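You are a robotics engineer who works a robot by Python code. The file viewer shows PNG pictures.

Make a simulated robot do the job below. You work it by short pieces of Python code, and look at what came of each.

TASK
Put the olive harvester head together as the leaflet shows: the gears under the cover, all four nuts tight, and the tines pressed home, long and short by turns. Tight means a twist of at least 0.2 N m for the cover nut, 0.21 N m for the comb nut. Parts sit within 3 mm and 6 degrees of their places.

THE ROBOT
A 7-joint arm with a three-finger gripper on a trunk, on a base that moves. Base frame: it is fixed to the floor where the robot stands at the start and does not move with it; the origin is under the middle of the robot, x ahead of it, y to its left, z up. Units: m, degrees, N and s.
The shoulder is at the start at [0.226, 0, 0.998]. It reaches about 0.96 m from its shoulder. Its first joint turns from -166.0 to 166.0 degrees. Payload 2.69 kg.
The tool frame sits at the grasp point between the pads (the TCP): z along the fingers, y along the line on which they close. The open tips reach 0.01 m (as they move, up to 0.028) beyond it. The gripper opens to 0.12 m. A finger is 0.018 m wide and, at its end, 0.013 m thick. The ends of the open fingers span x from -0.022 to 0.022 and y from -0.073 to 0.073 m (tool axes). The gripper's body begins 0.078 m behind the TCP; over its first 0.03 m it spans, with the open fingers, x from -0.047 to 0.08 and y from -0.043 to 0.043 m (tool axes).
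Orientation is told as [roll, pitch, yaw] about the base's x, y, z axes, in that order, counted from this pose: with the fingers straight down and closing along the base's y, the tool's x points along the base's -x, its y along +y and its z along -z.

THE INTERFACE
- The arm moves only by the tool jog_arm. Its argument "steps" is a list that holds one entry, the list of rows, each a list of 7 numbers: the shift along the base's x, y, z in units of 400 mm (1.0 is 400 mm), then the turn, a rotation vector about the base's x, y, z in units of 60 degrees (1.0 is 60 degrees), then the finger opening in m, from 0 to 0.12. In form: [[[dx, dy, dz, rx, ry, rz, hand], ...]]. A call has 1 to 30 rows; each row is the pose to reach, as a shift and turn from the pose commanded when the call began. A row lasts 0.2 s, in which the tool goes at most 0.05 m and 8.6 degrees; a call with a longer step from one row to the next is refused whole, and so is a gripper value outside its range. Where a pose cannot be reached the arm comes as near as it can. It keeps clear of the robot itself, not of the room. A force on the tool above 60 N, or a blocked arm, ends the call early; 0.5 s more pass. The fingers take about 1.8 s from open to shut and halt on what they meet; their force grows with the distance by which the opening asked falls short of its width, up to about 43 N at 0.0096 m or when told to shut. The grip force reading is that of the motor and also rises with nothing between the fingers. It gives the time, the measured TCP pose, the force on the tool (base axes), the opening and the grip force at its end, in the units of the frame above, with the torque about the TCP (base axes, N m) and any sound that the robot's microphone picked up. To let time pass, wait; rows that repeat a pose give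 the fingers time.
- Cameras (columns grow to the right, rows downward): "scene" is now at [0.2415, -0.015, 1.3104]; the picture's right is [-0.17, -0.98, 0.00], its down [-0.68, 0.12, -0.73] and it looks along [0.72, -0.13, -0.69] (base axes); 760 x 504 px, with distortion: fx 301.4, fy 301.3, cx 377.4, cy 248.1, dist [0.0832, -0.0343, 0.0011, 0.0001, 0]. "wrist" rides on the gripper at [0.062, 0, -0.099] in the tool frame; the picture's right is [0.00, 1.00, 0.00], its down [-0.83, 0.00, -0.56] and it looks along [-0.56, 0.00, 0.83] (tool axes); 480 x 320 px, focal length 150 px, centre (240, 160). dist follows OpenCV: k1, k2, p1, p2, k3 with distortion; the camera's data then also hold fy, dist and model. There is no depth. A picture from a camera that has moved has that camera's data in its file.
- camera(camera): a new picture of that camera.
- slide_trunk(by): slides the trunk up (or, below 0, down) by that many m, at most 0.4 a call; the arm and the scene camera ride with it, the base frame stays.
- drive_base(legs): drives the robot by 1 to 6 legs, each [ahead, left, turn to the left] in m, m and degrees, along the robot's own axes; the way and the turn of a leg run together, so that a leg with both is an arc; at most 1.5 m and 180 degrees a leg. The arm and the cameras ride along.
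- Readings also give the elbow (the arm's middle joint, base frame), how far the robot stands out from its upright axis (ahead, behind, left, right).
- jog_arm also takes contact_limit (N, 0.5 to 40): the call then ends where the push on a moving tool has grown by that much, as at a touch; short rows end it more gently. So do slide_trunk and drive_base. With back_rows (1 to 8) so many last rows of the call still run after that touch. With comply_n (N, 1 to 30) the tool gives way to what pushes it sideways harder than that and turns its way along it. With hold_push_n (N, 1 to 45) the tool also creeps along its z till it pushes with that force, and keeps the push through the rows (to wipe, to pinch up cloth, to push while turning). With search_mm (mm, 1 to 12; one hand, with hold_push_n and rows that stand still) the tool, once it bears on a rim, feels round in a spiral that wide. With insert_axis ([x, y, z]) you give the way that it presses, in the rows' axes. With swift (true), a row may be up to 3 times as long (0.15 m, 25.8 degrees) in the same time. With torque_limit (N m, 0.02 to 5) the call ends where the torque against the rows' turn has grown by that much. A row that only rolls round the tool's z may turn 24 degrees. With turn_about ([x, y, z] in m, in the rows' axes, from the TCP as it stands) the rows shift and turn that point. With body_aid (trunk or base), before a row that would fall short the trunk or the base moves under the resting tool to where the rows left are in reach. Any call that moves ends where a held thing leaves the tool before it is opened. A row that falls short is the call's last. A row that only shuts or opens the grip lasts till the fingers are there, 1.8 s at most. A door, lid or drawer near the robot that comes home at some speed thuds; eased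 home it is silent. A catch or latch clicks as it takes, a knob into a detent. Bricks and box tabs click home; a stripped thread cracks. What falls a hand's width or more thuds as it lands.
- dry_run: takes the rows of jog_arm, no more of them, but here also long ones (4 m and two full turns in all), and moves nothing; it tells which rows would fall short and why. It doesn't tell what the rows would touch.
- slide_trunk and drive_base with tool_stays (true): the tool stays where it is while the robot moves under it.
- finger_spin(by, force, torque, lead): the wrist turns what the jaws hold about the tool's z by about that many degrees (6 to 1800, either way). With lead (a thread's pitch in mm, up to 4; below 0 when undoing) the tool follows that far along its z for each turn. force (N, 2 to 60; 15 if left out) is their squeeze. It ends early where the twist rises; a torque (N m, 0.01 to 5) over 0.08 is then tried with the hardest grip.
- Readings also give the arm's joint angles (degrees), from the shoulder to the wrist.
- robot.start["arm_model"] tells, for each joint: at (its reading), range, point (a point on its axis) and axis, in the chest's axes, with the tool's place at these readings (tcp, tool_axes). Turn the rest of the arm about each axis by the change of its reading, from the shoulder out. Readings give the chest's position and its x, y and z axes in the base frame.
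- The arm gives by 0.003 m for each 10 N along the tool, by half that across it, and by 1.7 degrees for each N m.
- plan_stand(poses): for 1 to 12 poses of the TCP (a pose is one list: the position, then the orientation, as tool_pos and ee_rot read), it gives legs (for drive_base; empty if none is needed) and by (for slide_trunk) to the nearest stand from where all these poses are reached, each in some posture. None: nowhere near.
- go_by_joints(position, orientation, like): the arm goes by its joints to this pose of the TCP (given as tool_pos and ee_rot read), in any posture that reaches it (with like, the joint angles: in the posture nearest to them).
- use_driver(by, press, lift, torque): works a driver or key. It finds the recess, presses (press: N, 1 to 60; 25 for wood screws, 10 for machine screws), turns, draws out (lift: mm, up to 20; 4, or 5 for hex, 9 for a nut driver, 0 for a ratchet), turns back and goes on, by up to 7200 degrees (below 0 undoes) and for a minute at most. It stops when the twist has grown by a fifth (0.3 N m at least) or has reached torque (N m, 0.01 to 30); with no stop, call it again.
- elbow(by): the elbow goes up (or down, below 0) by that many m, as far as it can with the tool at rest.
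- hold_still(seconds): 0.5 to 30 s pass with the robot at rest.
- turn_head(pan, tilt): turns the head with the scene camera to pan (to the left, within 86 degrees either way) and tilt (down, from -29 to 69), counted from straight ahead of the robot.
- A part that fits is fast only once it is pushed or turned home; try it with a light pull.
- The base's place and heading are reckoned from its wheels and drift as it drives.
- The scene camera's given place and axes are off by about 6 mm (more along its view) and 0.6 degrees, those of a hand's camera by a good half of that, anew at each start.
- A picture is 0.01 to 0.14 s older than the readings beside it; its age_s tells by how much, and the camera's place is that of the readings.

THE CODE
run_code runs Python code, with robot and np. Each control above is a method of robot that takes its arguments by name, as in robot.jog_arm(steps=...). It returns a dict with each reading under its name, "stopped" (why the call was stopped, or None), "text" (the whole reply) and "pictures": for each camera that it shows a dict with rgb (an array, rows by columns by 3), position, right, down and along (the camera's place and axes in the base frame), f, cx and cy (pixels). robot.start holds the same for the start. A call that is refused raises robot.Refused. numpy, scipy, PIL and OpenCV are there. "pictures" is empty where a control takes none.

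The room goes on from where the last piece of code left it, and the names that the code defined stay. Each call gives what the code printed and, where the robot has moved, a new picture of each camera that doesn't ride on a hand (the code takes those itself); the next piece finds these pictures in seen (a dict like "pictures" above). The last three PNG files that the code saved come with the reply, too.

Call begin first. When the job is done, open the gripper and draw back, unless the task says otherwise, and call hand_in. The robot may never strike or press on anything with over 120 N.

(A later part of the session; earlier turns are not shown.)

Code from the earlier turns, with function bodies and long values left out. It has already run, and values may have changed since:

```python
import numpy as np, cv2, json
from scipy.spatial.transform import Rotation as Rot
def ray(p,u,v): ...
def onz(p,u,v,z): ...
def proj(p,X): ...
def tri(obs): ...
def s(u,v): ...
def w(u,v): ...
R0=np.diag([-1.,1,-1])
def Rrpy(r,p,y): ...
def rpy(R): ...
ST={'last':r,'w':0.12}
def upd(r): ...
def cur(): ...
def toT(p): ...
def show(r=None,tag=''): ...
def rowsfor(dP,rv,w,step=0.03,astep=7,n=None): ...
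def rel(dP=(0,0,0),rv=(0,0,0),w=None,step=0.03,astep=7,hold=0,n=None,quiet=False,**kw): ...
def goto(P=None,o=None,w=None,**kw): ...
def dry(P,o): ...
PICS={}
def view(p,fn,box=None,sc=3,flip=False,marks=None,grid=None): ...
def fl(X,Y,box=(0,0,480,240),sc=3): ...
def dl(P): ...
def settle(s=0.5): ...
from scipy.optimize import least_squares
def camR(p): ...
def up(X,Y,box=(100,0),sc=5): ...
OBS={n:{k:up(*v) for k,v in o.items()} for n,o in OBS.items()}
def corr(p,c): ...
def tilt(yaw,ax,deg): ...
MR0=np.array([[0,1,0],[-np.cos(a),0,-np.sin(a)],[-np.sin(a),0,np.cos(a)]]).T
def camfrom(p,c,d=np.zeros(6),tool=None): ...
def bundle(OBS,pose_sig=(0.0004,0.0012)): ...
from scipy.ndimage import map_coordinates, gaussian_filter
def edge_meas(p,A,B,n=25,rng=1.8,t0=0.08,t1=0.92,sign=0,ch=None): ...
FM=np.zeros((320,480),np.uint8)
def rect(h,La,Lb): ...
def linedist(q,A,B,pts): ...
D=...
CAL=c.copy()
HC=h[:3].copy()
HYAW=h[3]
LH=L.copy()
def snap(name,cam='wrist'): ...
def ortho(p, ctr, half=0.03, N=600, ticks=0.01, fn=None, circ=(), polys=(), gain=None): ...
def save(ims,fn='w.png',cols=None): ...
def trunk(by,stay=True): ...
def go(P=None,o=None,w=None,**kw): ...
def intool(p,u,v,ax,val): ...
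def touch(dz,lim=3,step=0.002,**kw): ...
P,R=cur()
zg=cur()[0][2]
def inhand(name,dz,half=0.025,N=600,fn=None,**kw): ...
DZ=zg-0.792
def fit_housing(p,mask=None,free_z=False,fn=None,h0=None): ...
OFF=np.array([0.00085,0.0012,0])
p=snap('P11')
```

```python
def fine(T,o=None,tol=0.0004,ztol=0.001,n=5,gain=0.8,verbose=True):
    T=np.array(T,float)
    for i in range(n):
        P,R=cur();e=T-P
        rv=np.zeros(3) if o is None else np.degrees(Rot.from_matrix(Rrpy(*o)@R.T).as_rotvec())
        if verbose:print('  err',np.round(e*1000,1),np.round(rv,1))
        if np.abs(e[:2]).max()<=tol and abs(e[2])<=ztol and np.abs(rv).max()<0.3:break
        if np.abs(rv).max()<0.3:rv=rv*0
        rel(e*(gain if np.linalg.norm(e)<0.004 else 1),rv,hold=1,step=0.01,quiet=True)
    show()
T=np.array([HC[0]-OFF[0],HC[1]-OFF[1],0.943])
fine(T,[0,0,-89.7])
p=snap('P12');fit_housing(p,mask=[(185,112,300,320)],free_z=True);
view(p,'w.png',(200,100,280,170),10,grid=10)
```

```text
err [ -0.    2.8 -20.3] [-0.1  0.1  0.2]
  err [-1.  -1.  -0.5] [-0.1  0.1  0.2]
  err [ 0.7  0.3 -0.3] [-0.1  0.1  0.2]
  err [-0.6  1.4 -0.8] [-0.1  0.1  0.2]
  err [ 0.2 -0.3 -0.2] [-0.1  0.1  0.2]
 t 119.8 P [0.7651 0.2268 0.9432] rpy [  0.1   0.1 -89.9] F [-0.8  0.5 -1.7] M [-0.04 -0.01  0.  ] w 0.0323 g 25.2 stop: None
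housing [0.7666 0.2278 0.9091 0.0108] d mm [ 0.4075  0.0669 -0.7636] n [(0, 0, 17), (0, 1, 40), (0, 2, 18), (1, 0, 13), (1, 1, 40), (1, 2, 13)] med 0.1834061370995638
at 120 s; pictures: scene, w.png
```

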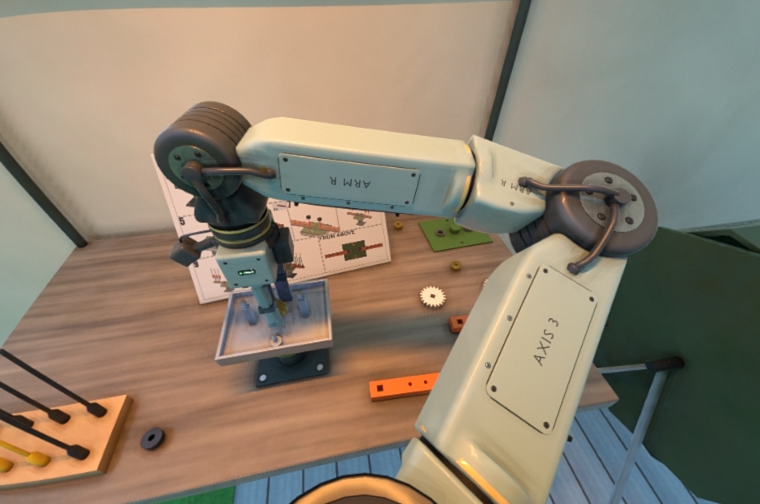

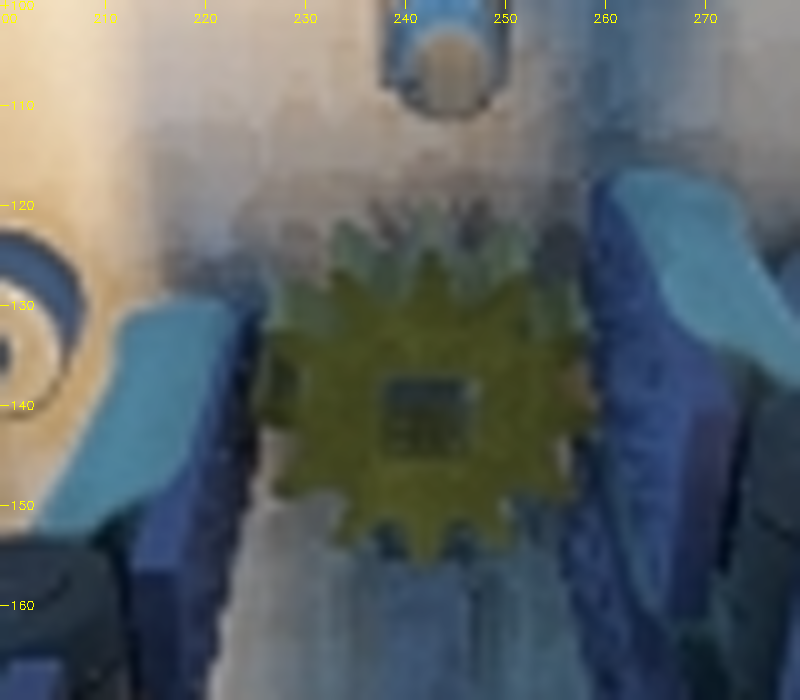

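```python
r=rel([0.0004,-0.0002,-0.022],step=0.001,contact_limit=3)
p=snap('P13');view(p,'w.png',(200,100,280,170),10,grid=10);
```

```text
t 122.3 P [0.766  0.226  0.9362] rpy [  0.1   0.1 -89.9] F [0.2 0.2 0.1] M [-0.04 -0.02  0.03] w 0.0323 g 25.6 stop: stopped in row 10: the force on the tool changed by as much as was asked; the commanded pose now lies on the row's line, as far along as the tool got
at 122 s; pictures: scene, w.png
```

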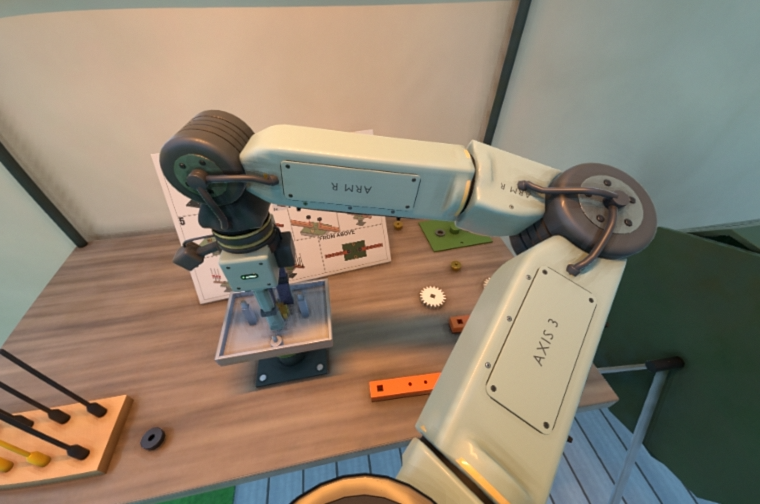

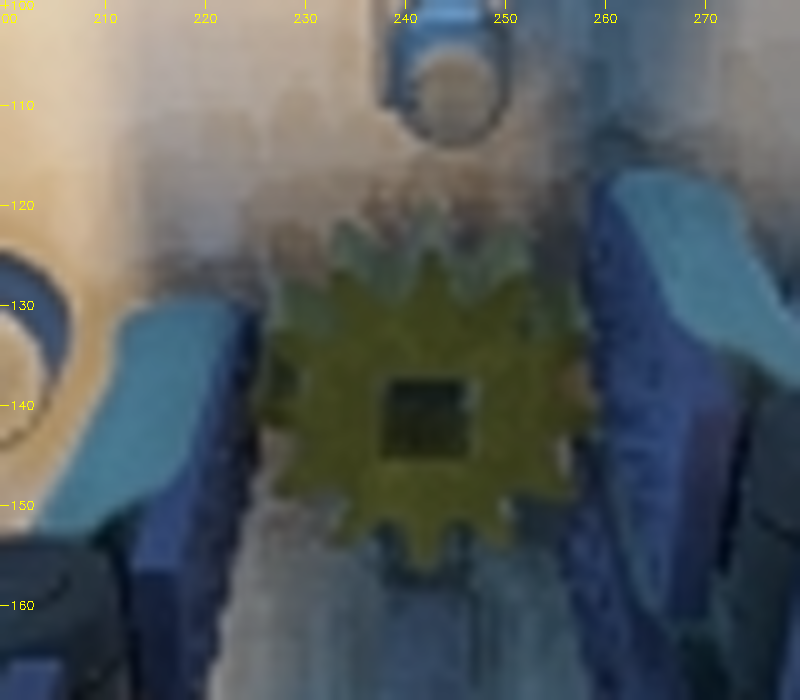

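```python
def search(push=10,mm=3,nrows=5,**kw):
    r=upd(robot.jog_arm(steps=[[[0,0,0,0,0,0,ST['w']]]*nrows],hold_push_n=push,search_mm=mm,**kw));show(r)
    ex={k:v for k,v in r.items() if k not in ('stopped','text','t','tool_pos','ee_rot','contact_force','moment','width','grasp_force','joint angles','elbow','trunk travel left (down, up)','robot x, y, heading','stands out','chest position','chest axes','head pan, tilt','pictures')}
    print(ex);return r
r=search(10,3);print(r['text'])
p=snap('P14');view(p,'w.png',(200,100,280,170),10,grid=10);
```

```text
t 132.0 P [0.7661 0.2248 0.9231] rpy [ -0.3   0.1 -89.6] F [-4.  -3.7  2.3] M [-0.07  0.07  0.03] w 0.0323 g 25.0 stop: stopped in row 5: it sank and bears again, or is held from two sides; the commanded pose is now the measured one
{'mean force': [0.54, -0.19, 6.26], "joints allow a turn about the tool's z of": [190.0, -170.0], 'the tool went since the first touch': [0.0004, -0.0001, -0.0004], 'stopped in row 5': 'it sank and bears again, or is held from two sides; the commanded pose is now the measured one'}
t: 132.0
tool_pos: [0.7935, -0.0882, 0.9231]
ee_rot: [-0.3, 0.1, -112.3]
contact_force: [-5.1, -1.9, 2.3]
mean force: [0.54, -0.19, 6.26]
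moment: [-0.04, 0.09, 0.03]
width: 0.0323
grasp_force: 25.0
joint angles: [52.5, 104.6, -68.8, 129.1, -64.9, 96.4, -9.5]
elbow: [0.5812, -0.3728, 1.1051]
joints allow a turn about the tool's z of: [190.0, -170.0]
the tool went since the first touch: [0.0004, -0.0001, -0.0004]
trunk travel left (down, up): [-0.578, 0.035]
robot x, y, heading: [0.2547, 0.0397, -22.8]
stands out: [0.592, 0.306, 0.306, 0.318]
chest position: [0.3678, -0.0098, 1.0016]
chest axes: [[0.9232, -0.3844, 0.0005], [0.3844, 0.9232, 0.0004], [-0.0006, -0.0002, 1.0]]
head pan, tilt: [-10.0, 43.4]
stopped in row 5: it sank and bears again, or is held from two sides; the commanded pose is now the measured one
at 132 s; pictures: scene, w.png
```

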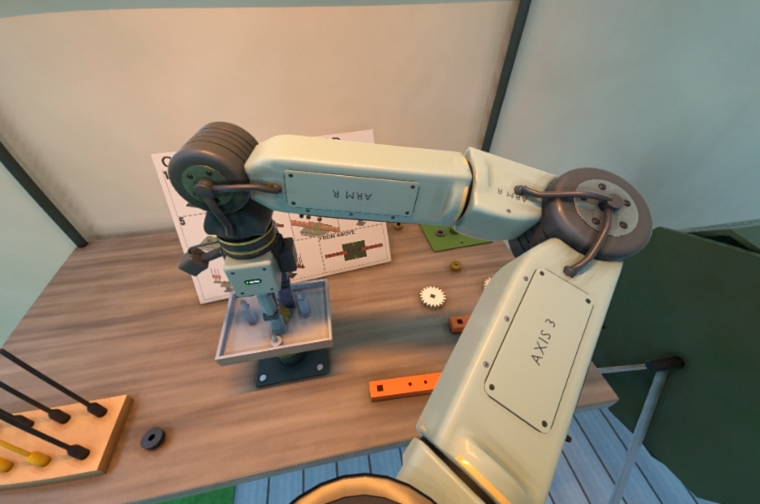

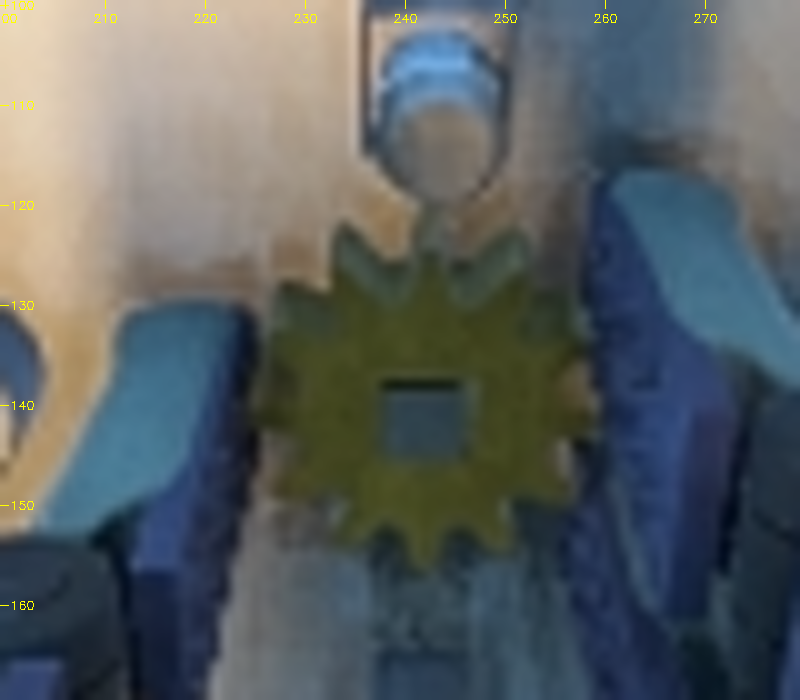

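```python
rel(w=0.042,hold=2)
rel([0,0,0.03],step=0.01,quiet=True);rel([0,0,0.04]);
rel(w=0.08,hold=2,quiet=True)
p=snap('P15');a=ortho(p,[HC[0],HC[1],0.9056],half=0.06,N=700,gain=0.8)
go([0.84,-0.07,1.0],[0,0,-90],quiet=True)
go([0.84,-0.07,0.87],[0,0,-90]);settle();print(ST['last']['joint angles'])
p=snap('G1');b=ortho(p,[0.8405,-0.065,0.792],half=0.04,N=700)
save([a,b]);view(p,'w1.png',(0,0,480,230),3);
```

```text
t 133.3 P [0.7661 0.2246 0.9232] rpy [ -0.3   0.1 -89.6] F [-0.4  0.1 -1.1] M [-0.01 -0.01 -0.02] w 0.0414 g 0.0 stop: None
 t 135.3 P [0.7669 0.2259 0.994 ] rpy [ -0.3   0.1 -89.6] F [-0.1  0.1  0.4] M [-0.02  0.04  0.02] w 0.0414 g 0.1 stop: None
 t 140.6 P [ 0.8378 -0.0695  0.8689] rpy [ -0.2   0.1 -90. ] F [0.6 0.6 0.8] M [-0.03 -0.01  0.01] w 0.0795 g 0.1 stop: None
[84.6, 98.3, -80.0, 113.1, -78.3, 95.7, -60.1]
at 141 s; pictures: scene, w.png, w1.png
```

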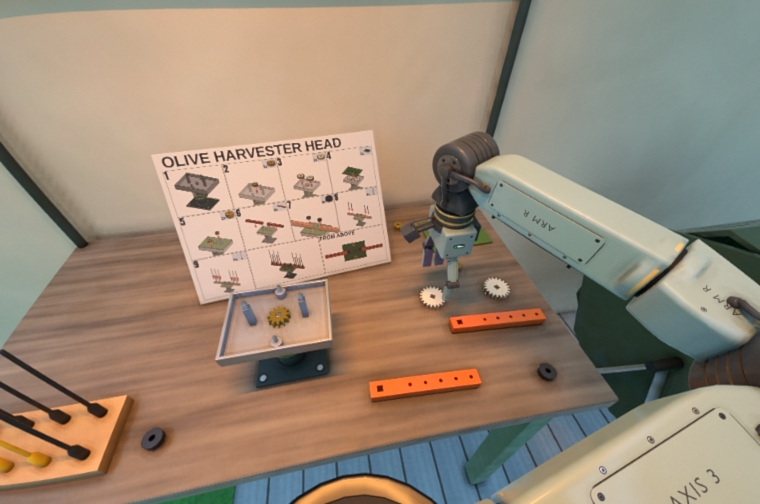

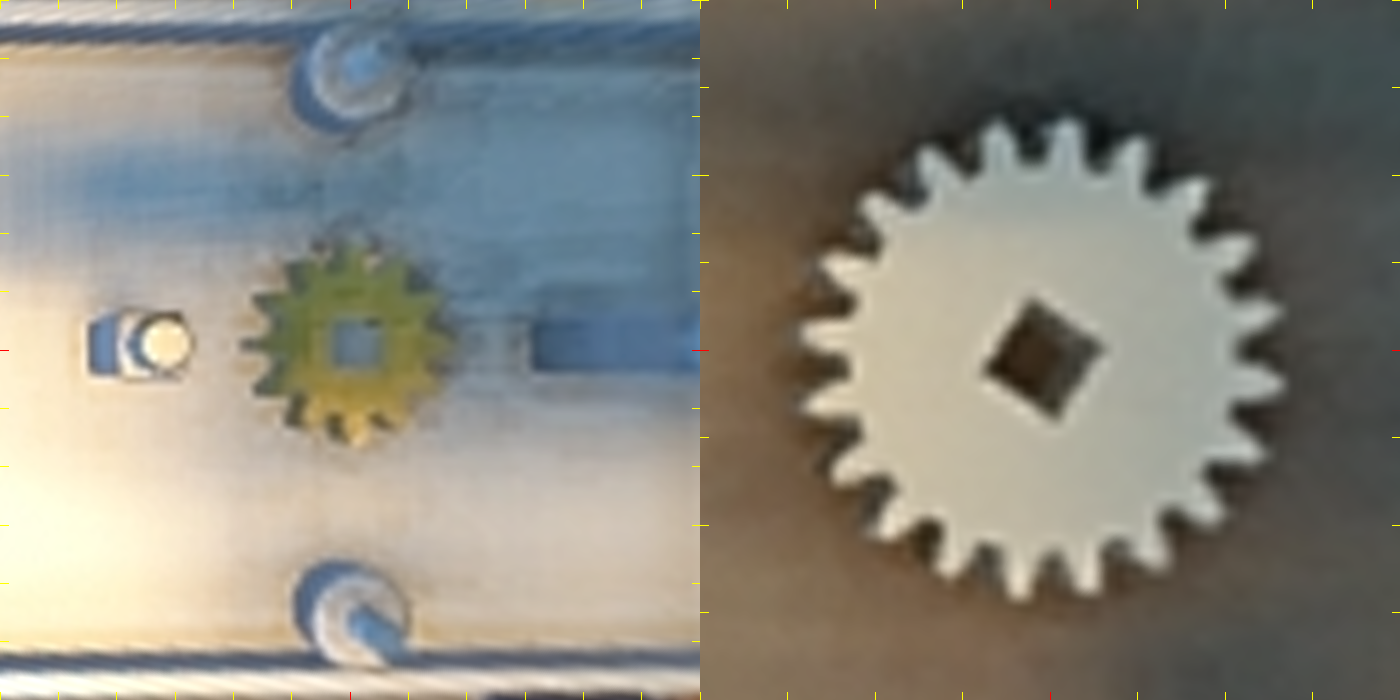

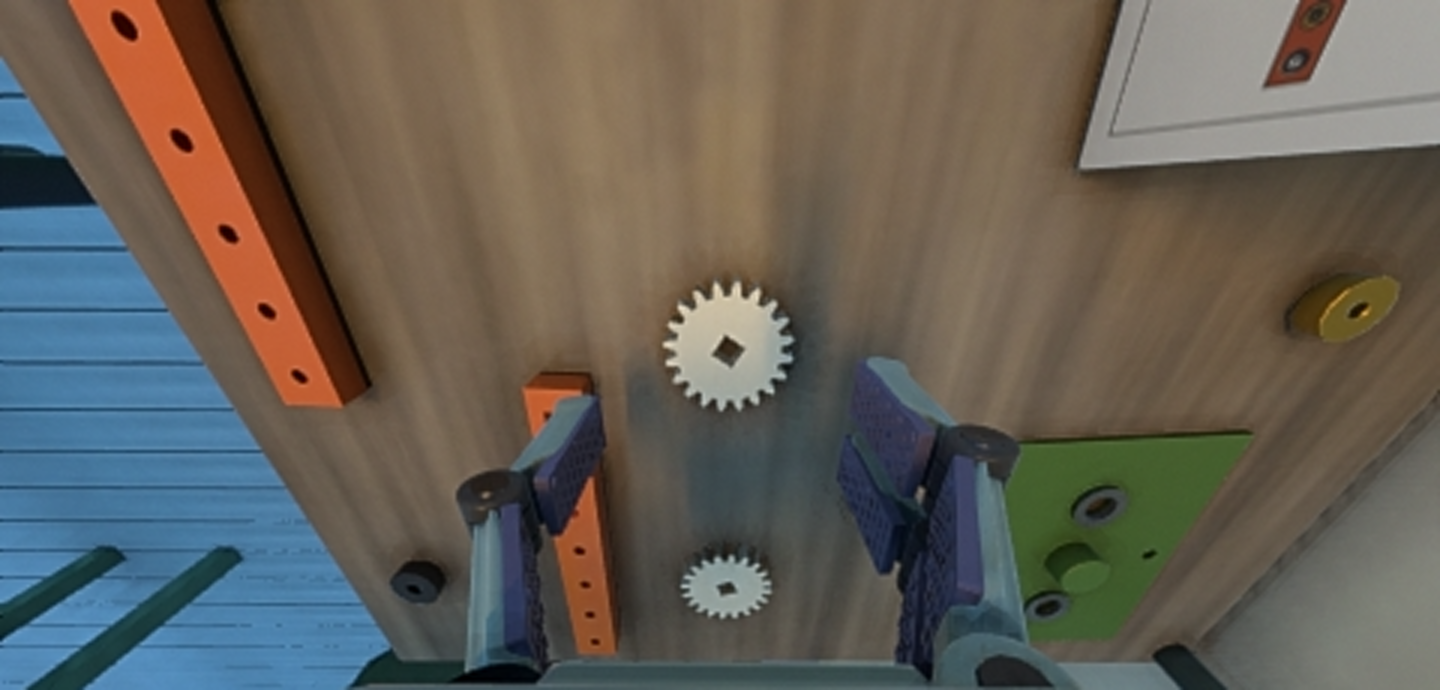

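```python
def bundle2(OBS,pose_sig=(0.0005,0.001)):
    names=sorted({k for o in OBS.values() for k in o if sum(k in oo for oo in OBS.values())>1});vs=list(OBS)
    X0=np.array([tri([(PICS[v],*OBS[v][k]) for v in vs if k in OBS[v]])[0] for k in names])
    def res(x):
        c=x[:7];X=x[7:7+3*len(names)].reshape(-1,3);d=x[7+3*len(names):].reshape(-1,6);out=[];Q=dict(zip(names,X))
        for i,v in enumerate(vs):
            q=camfrom(RAW[v],c,d[i])
            ks=[k for k in OBS[v] if k in names]
            out+=list(((proj(q,X[[names.index(k) for k in ks]])-np.array([OBS[v][k] for k in ks]))/0.25).ravel())
        pri=[(np.linalg.norm(Q['tL']-Q['tR'])-0.08)/0.0002,(Q['tC'][2]-0.9067)/0.0007,(Q['pin'][2]-0.792)/0.0007,(Q['g1'][2]-0.792)/0.001]
        zs=np.array([Q[k][2] for k in ('FL','FR','BL','BR')]);pri+=list((zs-zs.mean())/0.0002)+[(Q['sF'][2]-Q['sB'][2])/0.0002,(Q['tL'][2]-Q['tR'][2])/0.0002]
        return np.r_[out,pri,(MR0.T@c[:3])/[0.003,0.003,0.012],c[3:6]/0.008,c[6]/0.004,(d[:,:3]/pose_sig[0]).ravel(),(d[:,3:]/pose_sig[1]).ravel()]
    s=least_squares(res,np.r_[CAL,X0.ravel(),np.zeros(6*len(vs))],x_scale=0.001,loss='soft_l1')
    sd=np.sqrt(np.diag(np.linalg.inv(s.jac.T@s.jac)))
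    X=dict(zip(names,s.x[7:7+3*len(names)].reshape(-1,3)))
    print('c',s.x[:7],'sd',sd[:7])
    for i,k in enumerate(names):print(k,X[k],sd[7+3*i:10+3*i]*1000)
    Dd=s.x[7+3*len(names):].reshape(-1,6);print(np.std(Dd,0)*1000)
    return s.x[:7],X,dict(zip(vs,Dd))
# undo the per-view pose corrections that were folded into PICS
RAW={}
for v,p in PICS.items():
    if 'dist' in p:continue
    q=dict(p);P,R=p['tool'];d=D.get(v,np.zeros(6));q['tool']=(P-d[:3],Rot.from_rotvec(-d[3:]).as_matrix()@R);RAW[v]=q
def oz(nm,ctr,half,N,X,Y):
    W=np.array([ctr[0]+half-Y/N*2*half,ctr[1]+half-X/N*2*half,ctr[2]]);return tuple(proj(PICS[nm],W)[0])
for nm,(X,Y) in dict(P1=(227,229),P2=(236,237),P3=(251,233),P4=(241,245)).items():OBS[nm]={'pin':oz(nm,[0.647,0.272,0.79],0.025,500,X,Y)}
OBS['P6']={'pin':(180+491/8-.5,80+499/8-.5)}
OBS['G1']={'g1':oz('G1',[0.8405,-0.065,0.792],0.04,700,343,360)}
CAL2,XH,DP=bundle2(OBS)
```

```text
c [ 0.007  -0.0019 -0.0127 -0.01    0.0018 -0.0072  0.0013] sd [0.0005 0.0003 0.0007 0.0013 0.0012 0.0016 0.0027]
BL [0.8258 0.3079 0.9081] [0.3994 0.3798 0.5974]
BR [0.8259 0.1483 0.9081] [0.4024 0.3641 0.5878]
FL [0.706  0.3074 0.9081] [0.3198 0.3165 0.5816]
FR [0.7068 0.1478 0.9079] [0.308  0.3232 0.6003]
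bn [0.6661 0.4233 0.7945] [0.6396 1.0251 1.5198]
csq [0.6689 0.0828 0.8026] [0.4721 0.8589 1.6487]
g1 [ 0.8398 -0.0634  0.7921] [0.5708 0.7168 0.8475]
pin [0.6479 0.2742 0.7922] [0.2938 0.2695 0.5723]
sB [0.8133 0.2284 0.9203] [0.3355 0.2926 0.6374]
sF [0.7191 0.2278 0.9204] [0.2786 0.2203 0.6264]
tC [0.7664 0.2275 0.9067] [0.2943 0.2891 0.5286]
tL [0.7662 0.2677 0.95  ] [0.277  0.2307 0.5453]
tR [0.7665 0.1877 0.9499] [0.286  0.2266 0.5468]
[0.5122 0.349  0.3124 0.3591 0.3305 0.3422]
at 141 s; pictures: none, as the robot has not moved
```

```python
CAL=CAL2.copy()
for v in RAW:PICS[v]=camfrom(RAW[v],CAL,DP.get(v,np.zeros(6)))
D={}
HC=np.array([0.7663,0.2278,0.908]);HYAW=0.004
# refit the apparent rim sizes
E=[]
for v in ['H1','H2','H3','H7','H8','H9','T2','T3','T4']:
    for j,(La,Lb) in enumerate([(0.0598,0.0798),(0.0558,0.0758)]):
        Cn=rect(np.r_[HC,HYAW],La,Lb)
        for k in range(4):
            e=edge_meas(PICS[v],Cn[k],Cn[(k+1)%4],rng=1.3,n=20)
            if len(e):e=e[FM[e[:,1].astype(int),e[:,0].astype(int)]==0]
            if len(e)>2:E.append((v,j,k,e))
def res(x):
    hh=np.r_[x[:2],0.908,x[2]];Cs=[rect(hh,*x[3:5]),rect(hh,*x[5:7])]
    return np.concatenate([linedist(PICS[v],Cs[j][k],Cs[j][(k+1)%4],e) for v,j,k,e in E])/0.3
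s_=least_squares(res,[0.7663,0.2278,0.004,0.06,0.08,0.056,0.076],x_scale=0.001,loss='cauchy');print(s_.x,np.median(abs(s_.fun))*.3)
LH=s_.x[3:].copy();HC[:2]=s_.x[:2];HYAW=s_.x[2]
def samp(p,X):
    uv=proj(p,X.reshape(-1,3));g=p['rgb'].astype(float)
    return np.stack([map_coordinates(g[...,c],[uv[:,1],uv[:,0]],order=1) for c in range(3)],-1).reshape(X.shape[:-1]+(3,))
def teeth(p,ctr,Nt=20,r=0.0255):
    from scipy.optimize import minimize
    th=np.linspace(0,2*np.pi,720,endpoint=False)
    def F(x):
        X=np.stack([ctr[0]+x[0]/1e3+r*np.cos(th),ctr[1]+x[1]/1e3+r*np.sin(th),np.full_like(th,ctr[2])],-1)
        g=samp(p,X).mean(-1);return np.mean(g*np.exp(1j*Nt*th))
    s=minimize(lambda x:-abs(F(x)),[0,0],method='Nelder-Mead',options=dict(initial_simplex=[[0,0],[1,0],[0,1]],xatol=0.01))
    return np.array(ctr)+np.r_[s.x/1e3,0],np.degrees(np.angle(F(s.x)))/Nt,-s.fun
print(teeth(PICS['G1'],[0.84,-0.0635,0.792]))
go([0.84,-0.0635,0.84],[0,0,-114.3],w=0.075);settle()
p=snap('G2');print(teeth(p,[0.84,-0.0635,0.792]));ortho(p,[0.84,-0.0635,0.792],half=0.035,N=700,fn='w.png');
```

```text
[0.7663 0.2278 0.003  0.0596 0.0799 0.0556 0.0755] 0.207767436531871
(array([ 0.8398, -0.0634,  0.792 ]), np.float64(-6.363305947129652), np.float64(33.9537804896897))
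 t 142.3 P [ 0.8422 -0.0639  0.8408] rpy [   0.4    0.  -114.6] F [ 0.1 -0.4  0.3] M [0.01 0.   0.02] w 0.0746 g 0.1 stop: None
(array([ 0.8416, -0.0628,  0.792 ]), np.float64(-6.458690769846396), np.float64(31.37041288204914))
at 143 s; pictures: scene, w.png
```

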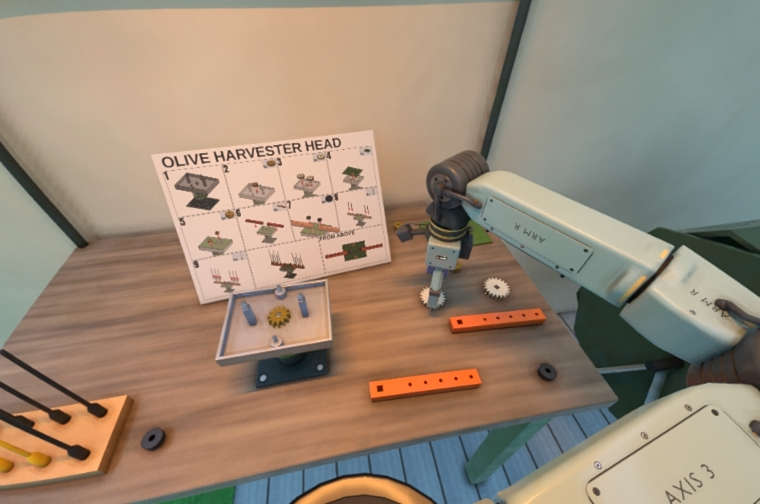

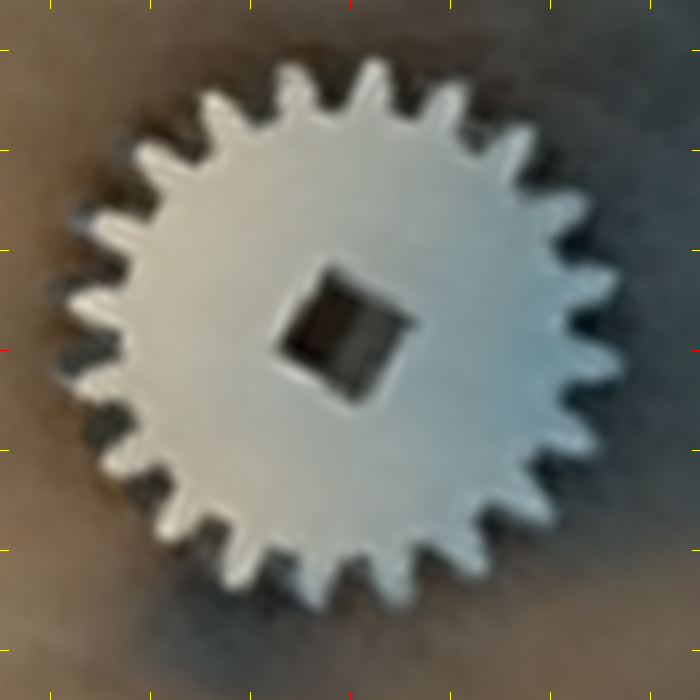

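```python
def down_to(z,dxy=(0,0),rv=(0,0,0),lim=4):
    P,R=cur();return rel([dxy[0],dxy[1],z-P[2]],rv,step=0.005,contact_limit=lim)
def toolframe(p):
    # the picture with the camera in a frame that rides with the tool: x = -tool x, y = tool y, z = -tool z
    return camfrom(p,CAL,tool=(np.zeros(3),R0))
rel([-0.0006,0.0011,-0.012],[0,0,0.2],quiet=True)
down_to(0.8105)
p=snap('G3');print(teeth(toolframe(p),[0,0,0.792-cur()[0][2]]))
rel(w=0.046,hold=3);zg=cur()[0][2]
rel([0,0,0.012],step=0.004)
DZ=zg-0.792;p=snap('G4');q=toolframe(p);print(DZ,teeth(q,[0,0,-DZ]))
ortho(q,[0,0,-DZ],half=0.035,N=700,fn='w.png');
```

```text
t 144.4 P [ 0.8408 -0.0623  0.8108] rpy [   0.4   -0.  -114.5] F [-0.8 -0.3 -0.1] M [-0.   -0.02 -0.01] w 0.0746 g 0.1 stop: None
(array([-0.0002, -0.0004, -0.0188]), np.float64(0.14737820280554045), np.float64(29.29644605563251))
 t 146.4 P [ 0.8408 -0.0621  0.811 ] rpy [   0.4    0.1 -114.5] F [0.5 0.3 0.4] M [0.02 0.04 0.04] w 0.0529 g 28.5 stop: None
 t 147.5 P [ 0.8408 -0.0629  0.8227] rpy [   0.4   -0.  -114.5] F [-0.9 -0.  -0.4] M [0.   0.02 0.01] w 0.0529 g 28.6 stop: None
0.019000000000000017 (array([-0.0002,  0.0005, -0.019 ]), np.float64(0.17591145033593295), np.float64(20.639710483088695))
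at 147 s; pictures: scene, w.png
```

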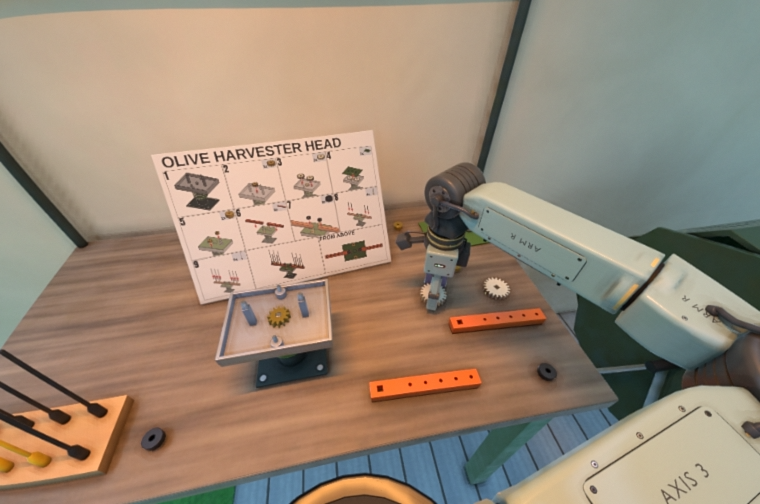

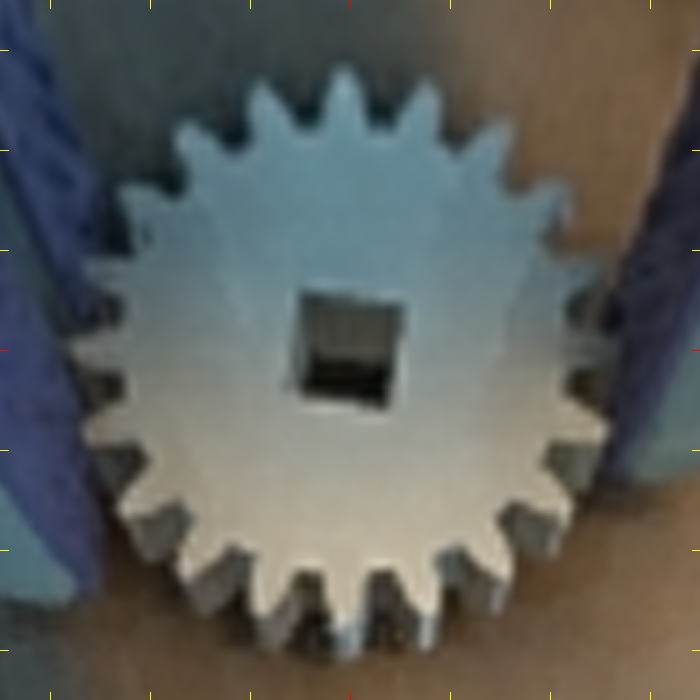

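```python
def Rz(deg):return Rot.from_euler('z',deg,degrees=True).as_matrix()
def align(local,off,z,yaw,mask,n=5,tol=0.0004,fn=None,fit=None,gain=0.8):
    # local: target in the housing frame (a,b); off: the part's point in the hand frame (as at yaw 0)
    for i in range(n):
        p=snap('A');P,R=p['tool']
        hh=(fit or fit_housing)(p,mask=mask,fn=fn)
        T=hh[:3]+Rz(np.degrees(HYAW))@[local[0],local[1],0]
        X=P+R@R0.T@np.array(off)
        e=np.r_[(T-X)[:2],z-P[2]]
        rv=np.degrees(Rot.from_matrix(Rrpy(0,0,yaw)@R.T).as_rotvec())
        print('  err',np.round(e*1000,1),np.round(rv,1))
        if np.abs(e[:2]).max()<tol and abs(e[2])<0.002 and np.abs(rv).max()<0.35:break
        if i==n-1:break
        if abs(e[2])<0.001:e[2]=0
        rel(e*gain,rv if np.abs(rv).max()>0.25 else rv*0,hold=1,step=0.01,quiet=True)
    show();return e
OFF=np.array([-0.0002,0.0005,-0.031])
go([0.84,-0.063,1.01],quiet=True)
go([HC[0],HC[1]+0.04,1.01],[0,0,-81],quiet=True)
go([HC[0],HC[1]+0.04,0.987],[0,0,-81])
align((0,0.04),OFF,0.987,-81,[(170,108,315,320)],fn='w.png')
```

```text
t 152.9 P [0.7643 0.269  0.9864] rpy [ -0.1   0.2 -81.3] F [-0.4 -0.1 -1.2] M [0.04 0.01 0.  ] w 0.0529 g 28.2 stop: None
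housing [0.7671 0.2273 0.908  0.0034] d mm [ 0.8144 -0.527  -0.0001] n [(0, 0, 6), (0, 1, 40), (1, 0, 5), (1, 1, 40)] med 0.1927727750516948
  err [ 2.3 -2.1  0.6] [-0.2 -0.1  0.3]
housing [0.7667 0.228  0.908  0.0035] d mm [ 0.4433  0.1759 -0.0001] n [(0, 0, 6), (0, 1, 40), (1, 0, 5), (1, 1, 40)] med 0.19399944245274425
  err [-0.2 -1.  -0.5] [-0.3 -0.4 -0.2]
housing [0.7668 0.2276 0.908  0.0038] d mm [ 0.4532 -0.2168 -0.0001] n [(0, 0, 7), (0, 1, 40), (1, 0, 6), (1, 1, 40)] med 0.18746430465430006
  err [-0.2  0.4 -2. ] [ 0.2  0.1 -0.2]
housing [0.7656 0.2284 0.908  0.0045] d mm [-0.6799  0.5987 -0.0001] n [(0, 0, 7), (0, 1, 40), (1, 0, 6), (1, 1, 40)] med 0.1742479316548337
  err [-0.3  0.3  1.2] [ 0.2  0.1 -0.2]
 t 154.5 P [0.7653 0.268  0.9858] rpy [  0.1  -0.2 -80.8] F [-0.2  0.1 -0.1] M [ 0.02  0.02 -0.04] w 0.0529 g 28.1 stop: None
at 155 s; pictures: scene, w.png
```

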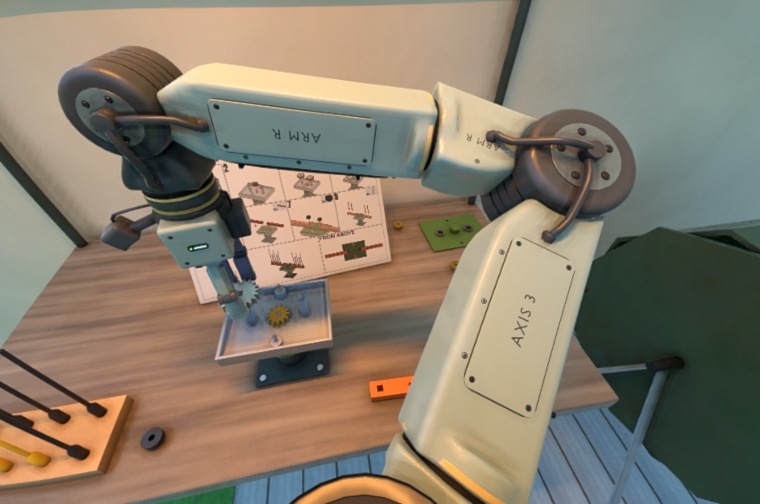

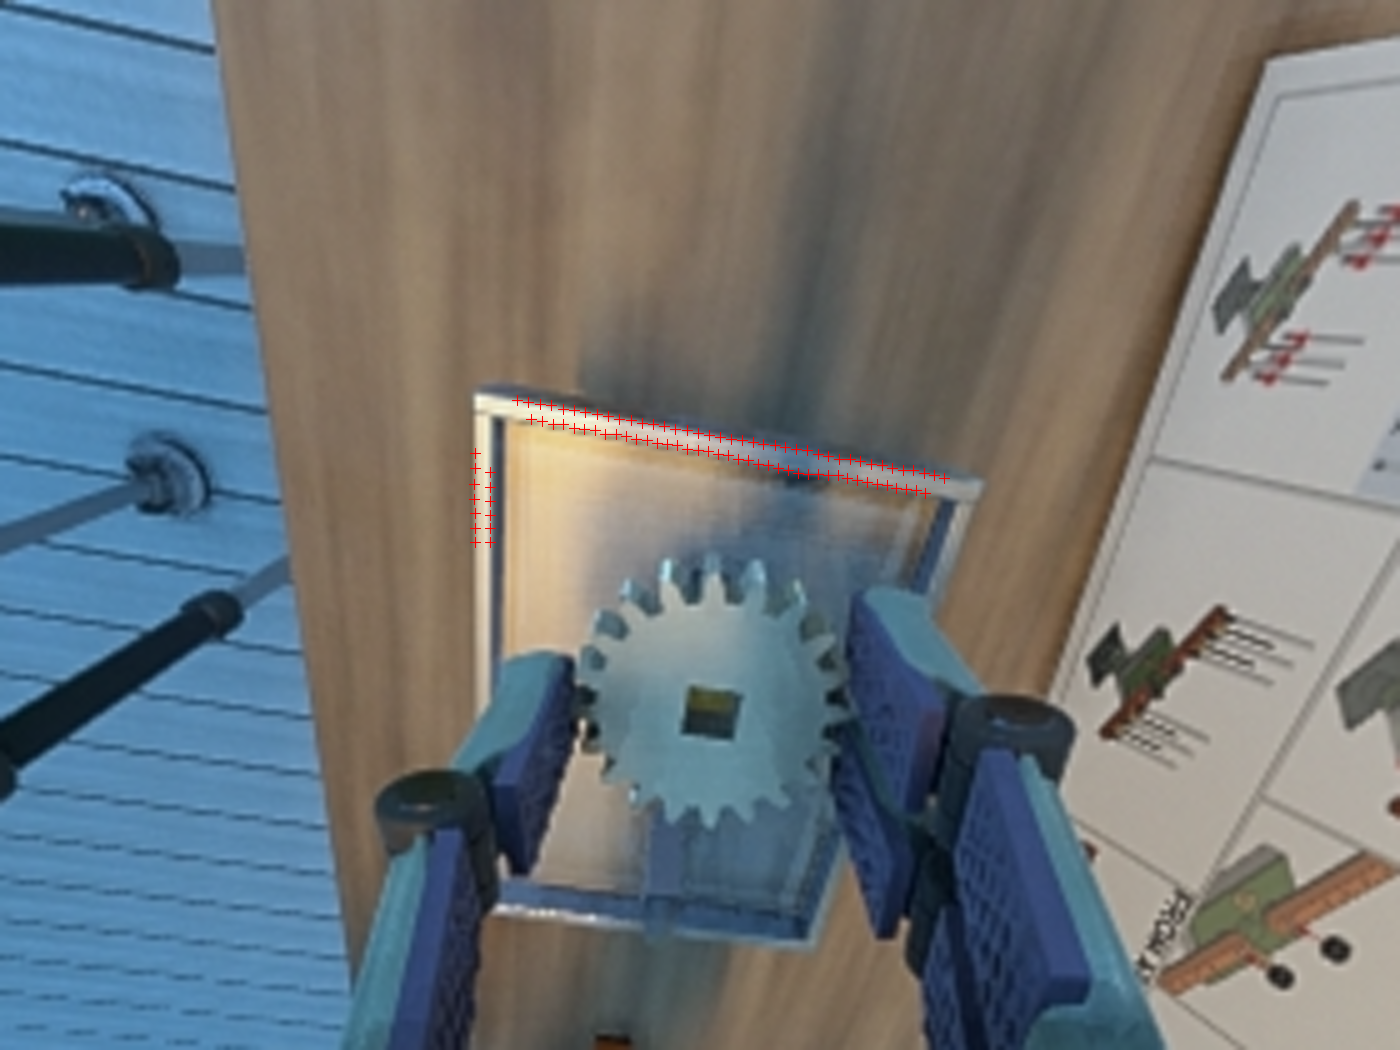

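```python
r=rel([-0.0002,0.0002,-0.03],step=0.001,contact_limit=3)
p=snap('G5');view(p,'w.png',(190,90,290,180),9,grid=10);
```

```text
t 160.1 P [0.7659 0.2685 0.9662] rpy [  0.   -0.2 -80.8] F [-0.2 -1.2 -1.5] M [-0.06  0.01  0.01] w 0.0529 g 28.2 stop: stopped in row 8: the force on the tool changed by as much as was asked; the commanded pose now lies on the row's line, as far along as the tool got
at 160 s; pictures: scene, w.png
```

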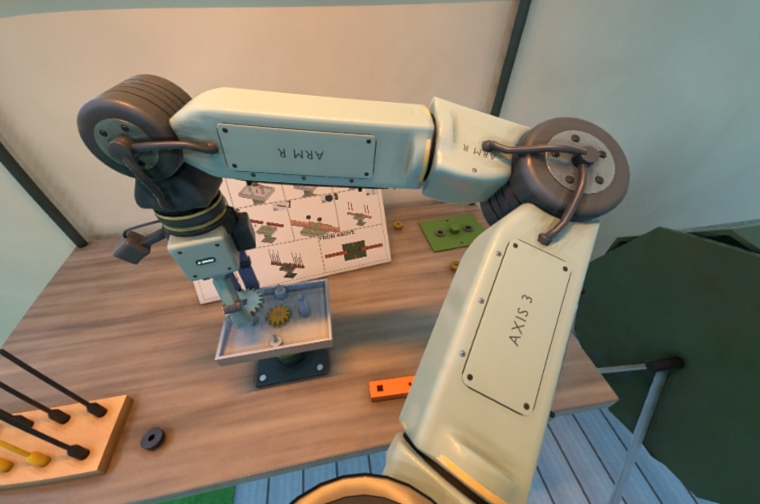

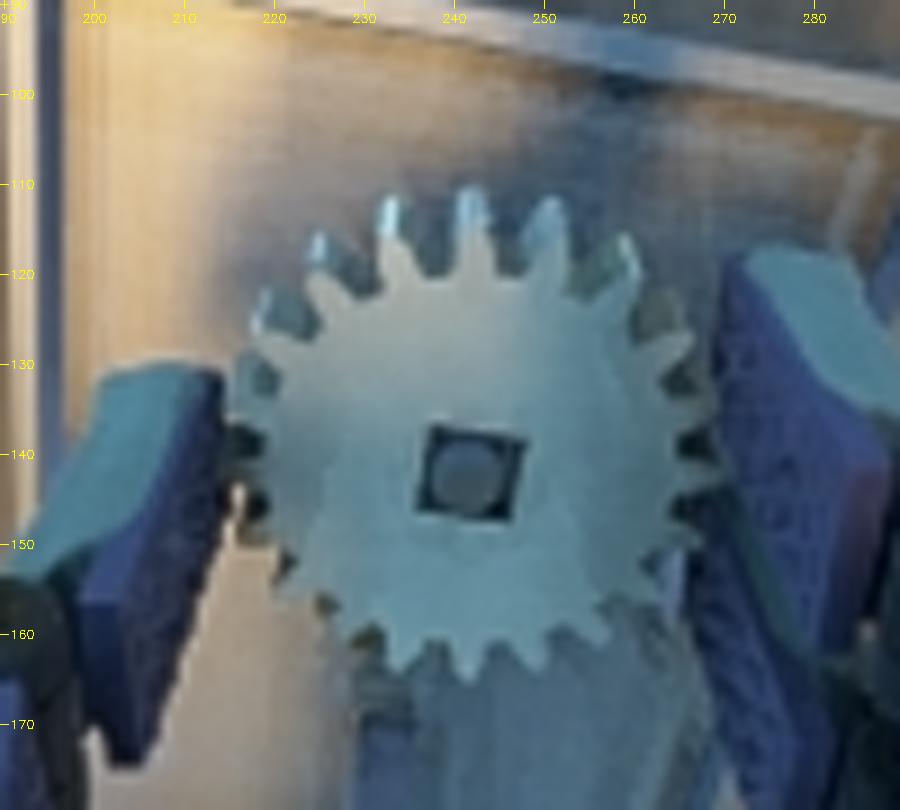

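```python
r=search(8,2)
p=snap('G6');view(p,'w.png',(190,90,290,180),9,grid=10);
```

```text
t 183.8 P [0.7665 0.2674 0.9238] rpy [  0.2  -0.8 -80.6] F [-7.4 -0.7  6.8] M [-0.01  0.03  0.06] w 0.0529 g 28.4 stop: None
{'mean force': [-0.92, -1.04, 5.35], "joints allow a turn about the tool's z of": [190.0, -160.0], 'the tool went since the first touch': [0.0001, 0.0001, -0.0004]}
at 184 s; pictures: scene, w.png
```

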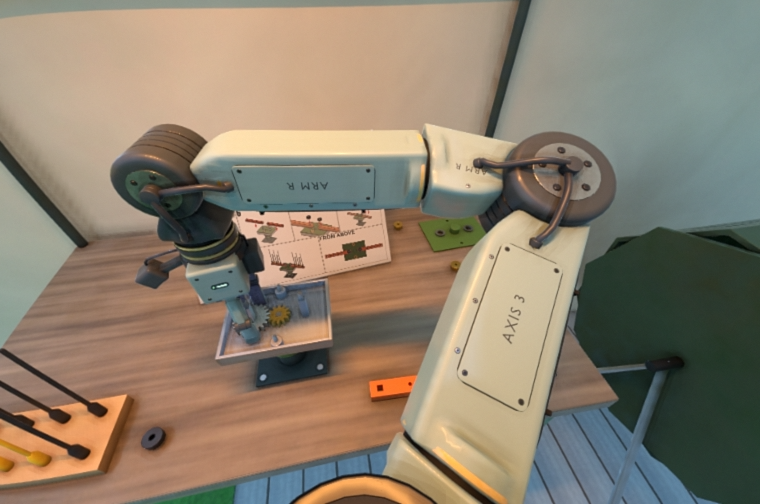

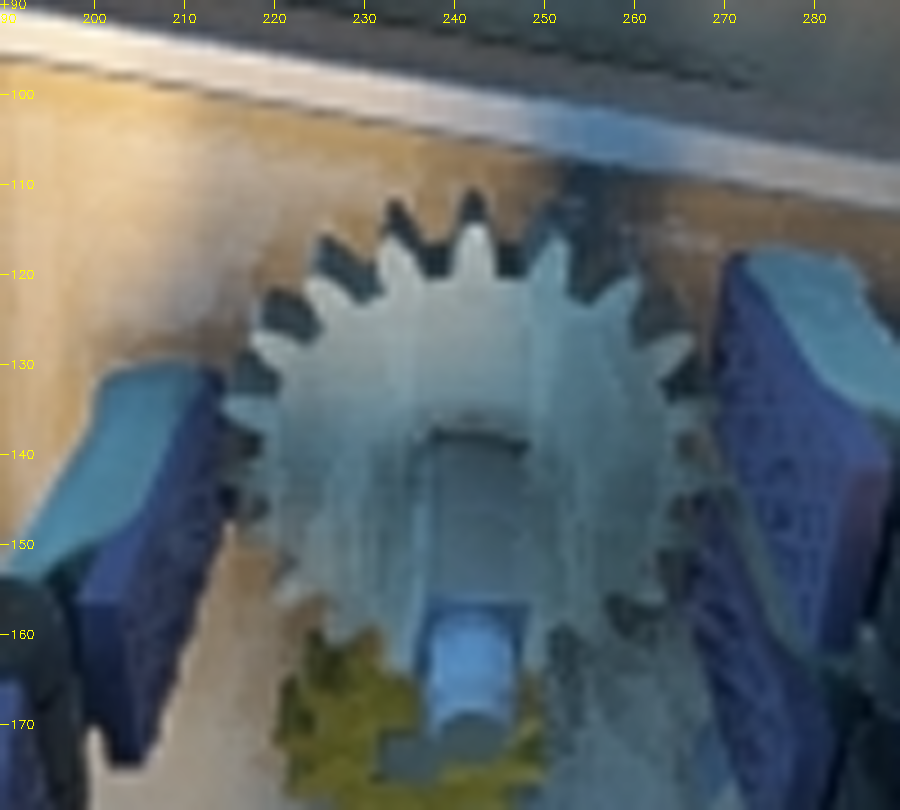

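```python
rel(w=0.061,hold=2)
rel([0,0,0.03],step=0.01,quiet=True);rel([0,-0.02,0.05]);
rel(w=0.09,hold=2,quiet=True)
p=snap('G7');a=ortho(p,[HC[0],HC[1]+0.02,0.906],half=0.06,N=700,gain=0.8)
print(onz(PICS['G1'],726/3,587/3,0.792))
g2=onz(PICS['G1'],726/3,587/3,0.792)
go([g2[0],g2[1],1.01],[0,0,-90],quiet=True)
go([g2[0],g2[1],0.86],[0,0,-90]);settle();print(ST['last']['joint angles'])
p=snap('G8');b=ortho(p,g2,half=0.04,N=700);print(teeth(p,g2))
save([a,b]);view(p,'w1.png',(0,0,480,230),3);
```

```text
t 185.6 P [0.7663 0.2672 0.924 ] rpy [  0.2  -0.8 -80.6] F [ 0.3  0.1 -0.5] M [0.01 0.03 0.02] w 0.0612 g 0.0 stop: None
 t 187.5 P [0.7698 0.2482 1.003 ] rpy [  0.3  -0.6 -80.2] F [0.5 0.9 0.4] M [-0.    0.01 -0.01] w 0.0612 g 0.0 stop: None
[ 0.8417 -0.2091  0.792 ]
 t 193.9 P [ 0.8427 -0.207   0.8595] rpy [ -0.3  -0.1 -90.5] F [-0.3  0.3  0.1] M [ 0.01  0.02 -0.01] w 0.0904 g 0.0 stop: None
[89.2, 100.0, -85.1, 96.0, -79.6, 94.0, -81.9]
(array([ 0.8418, -0.2071,  0.792 ]), np.float64(-5.176212553467169), np.float64(36.31333952837145))
at 194 s; pictures: scene, w.png, w1.png
```

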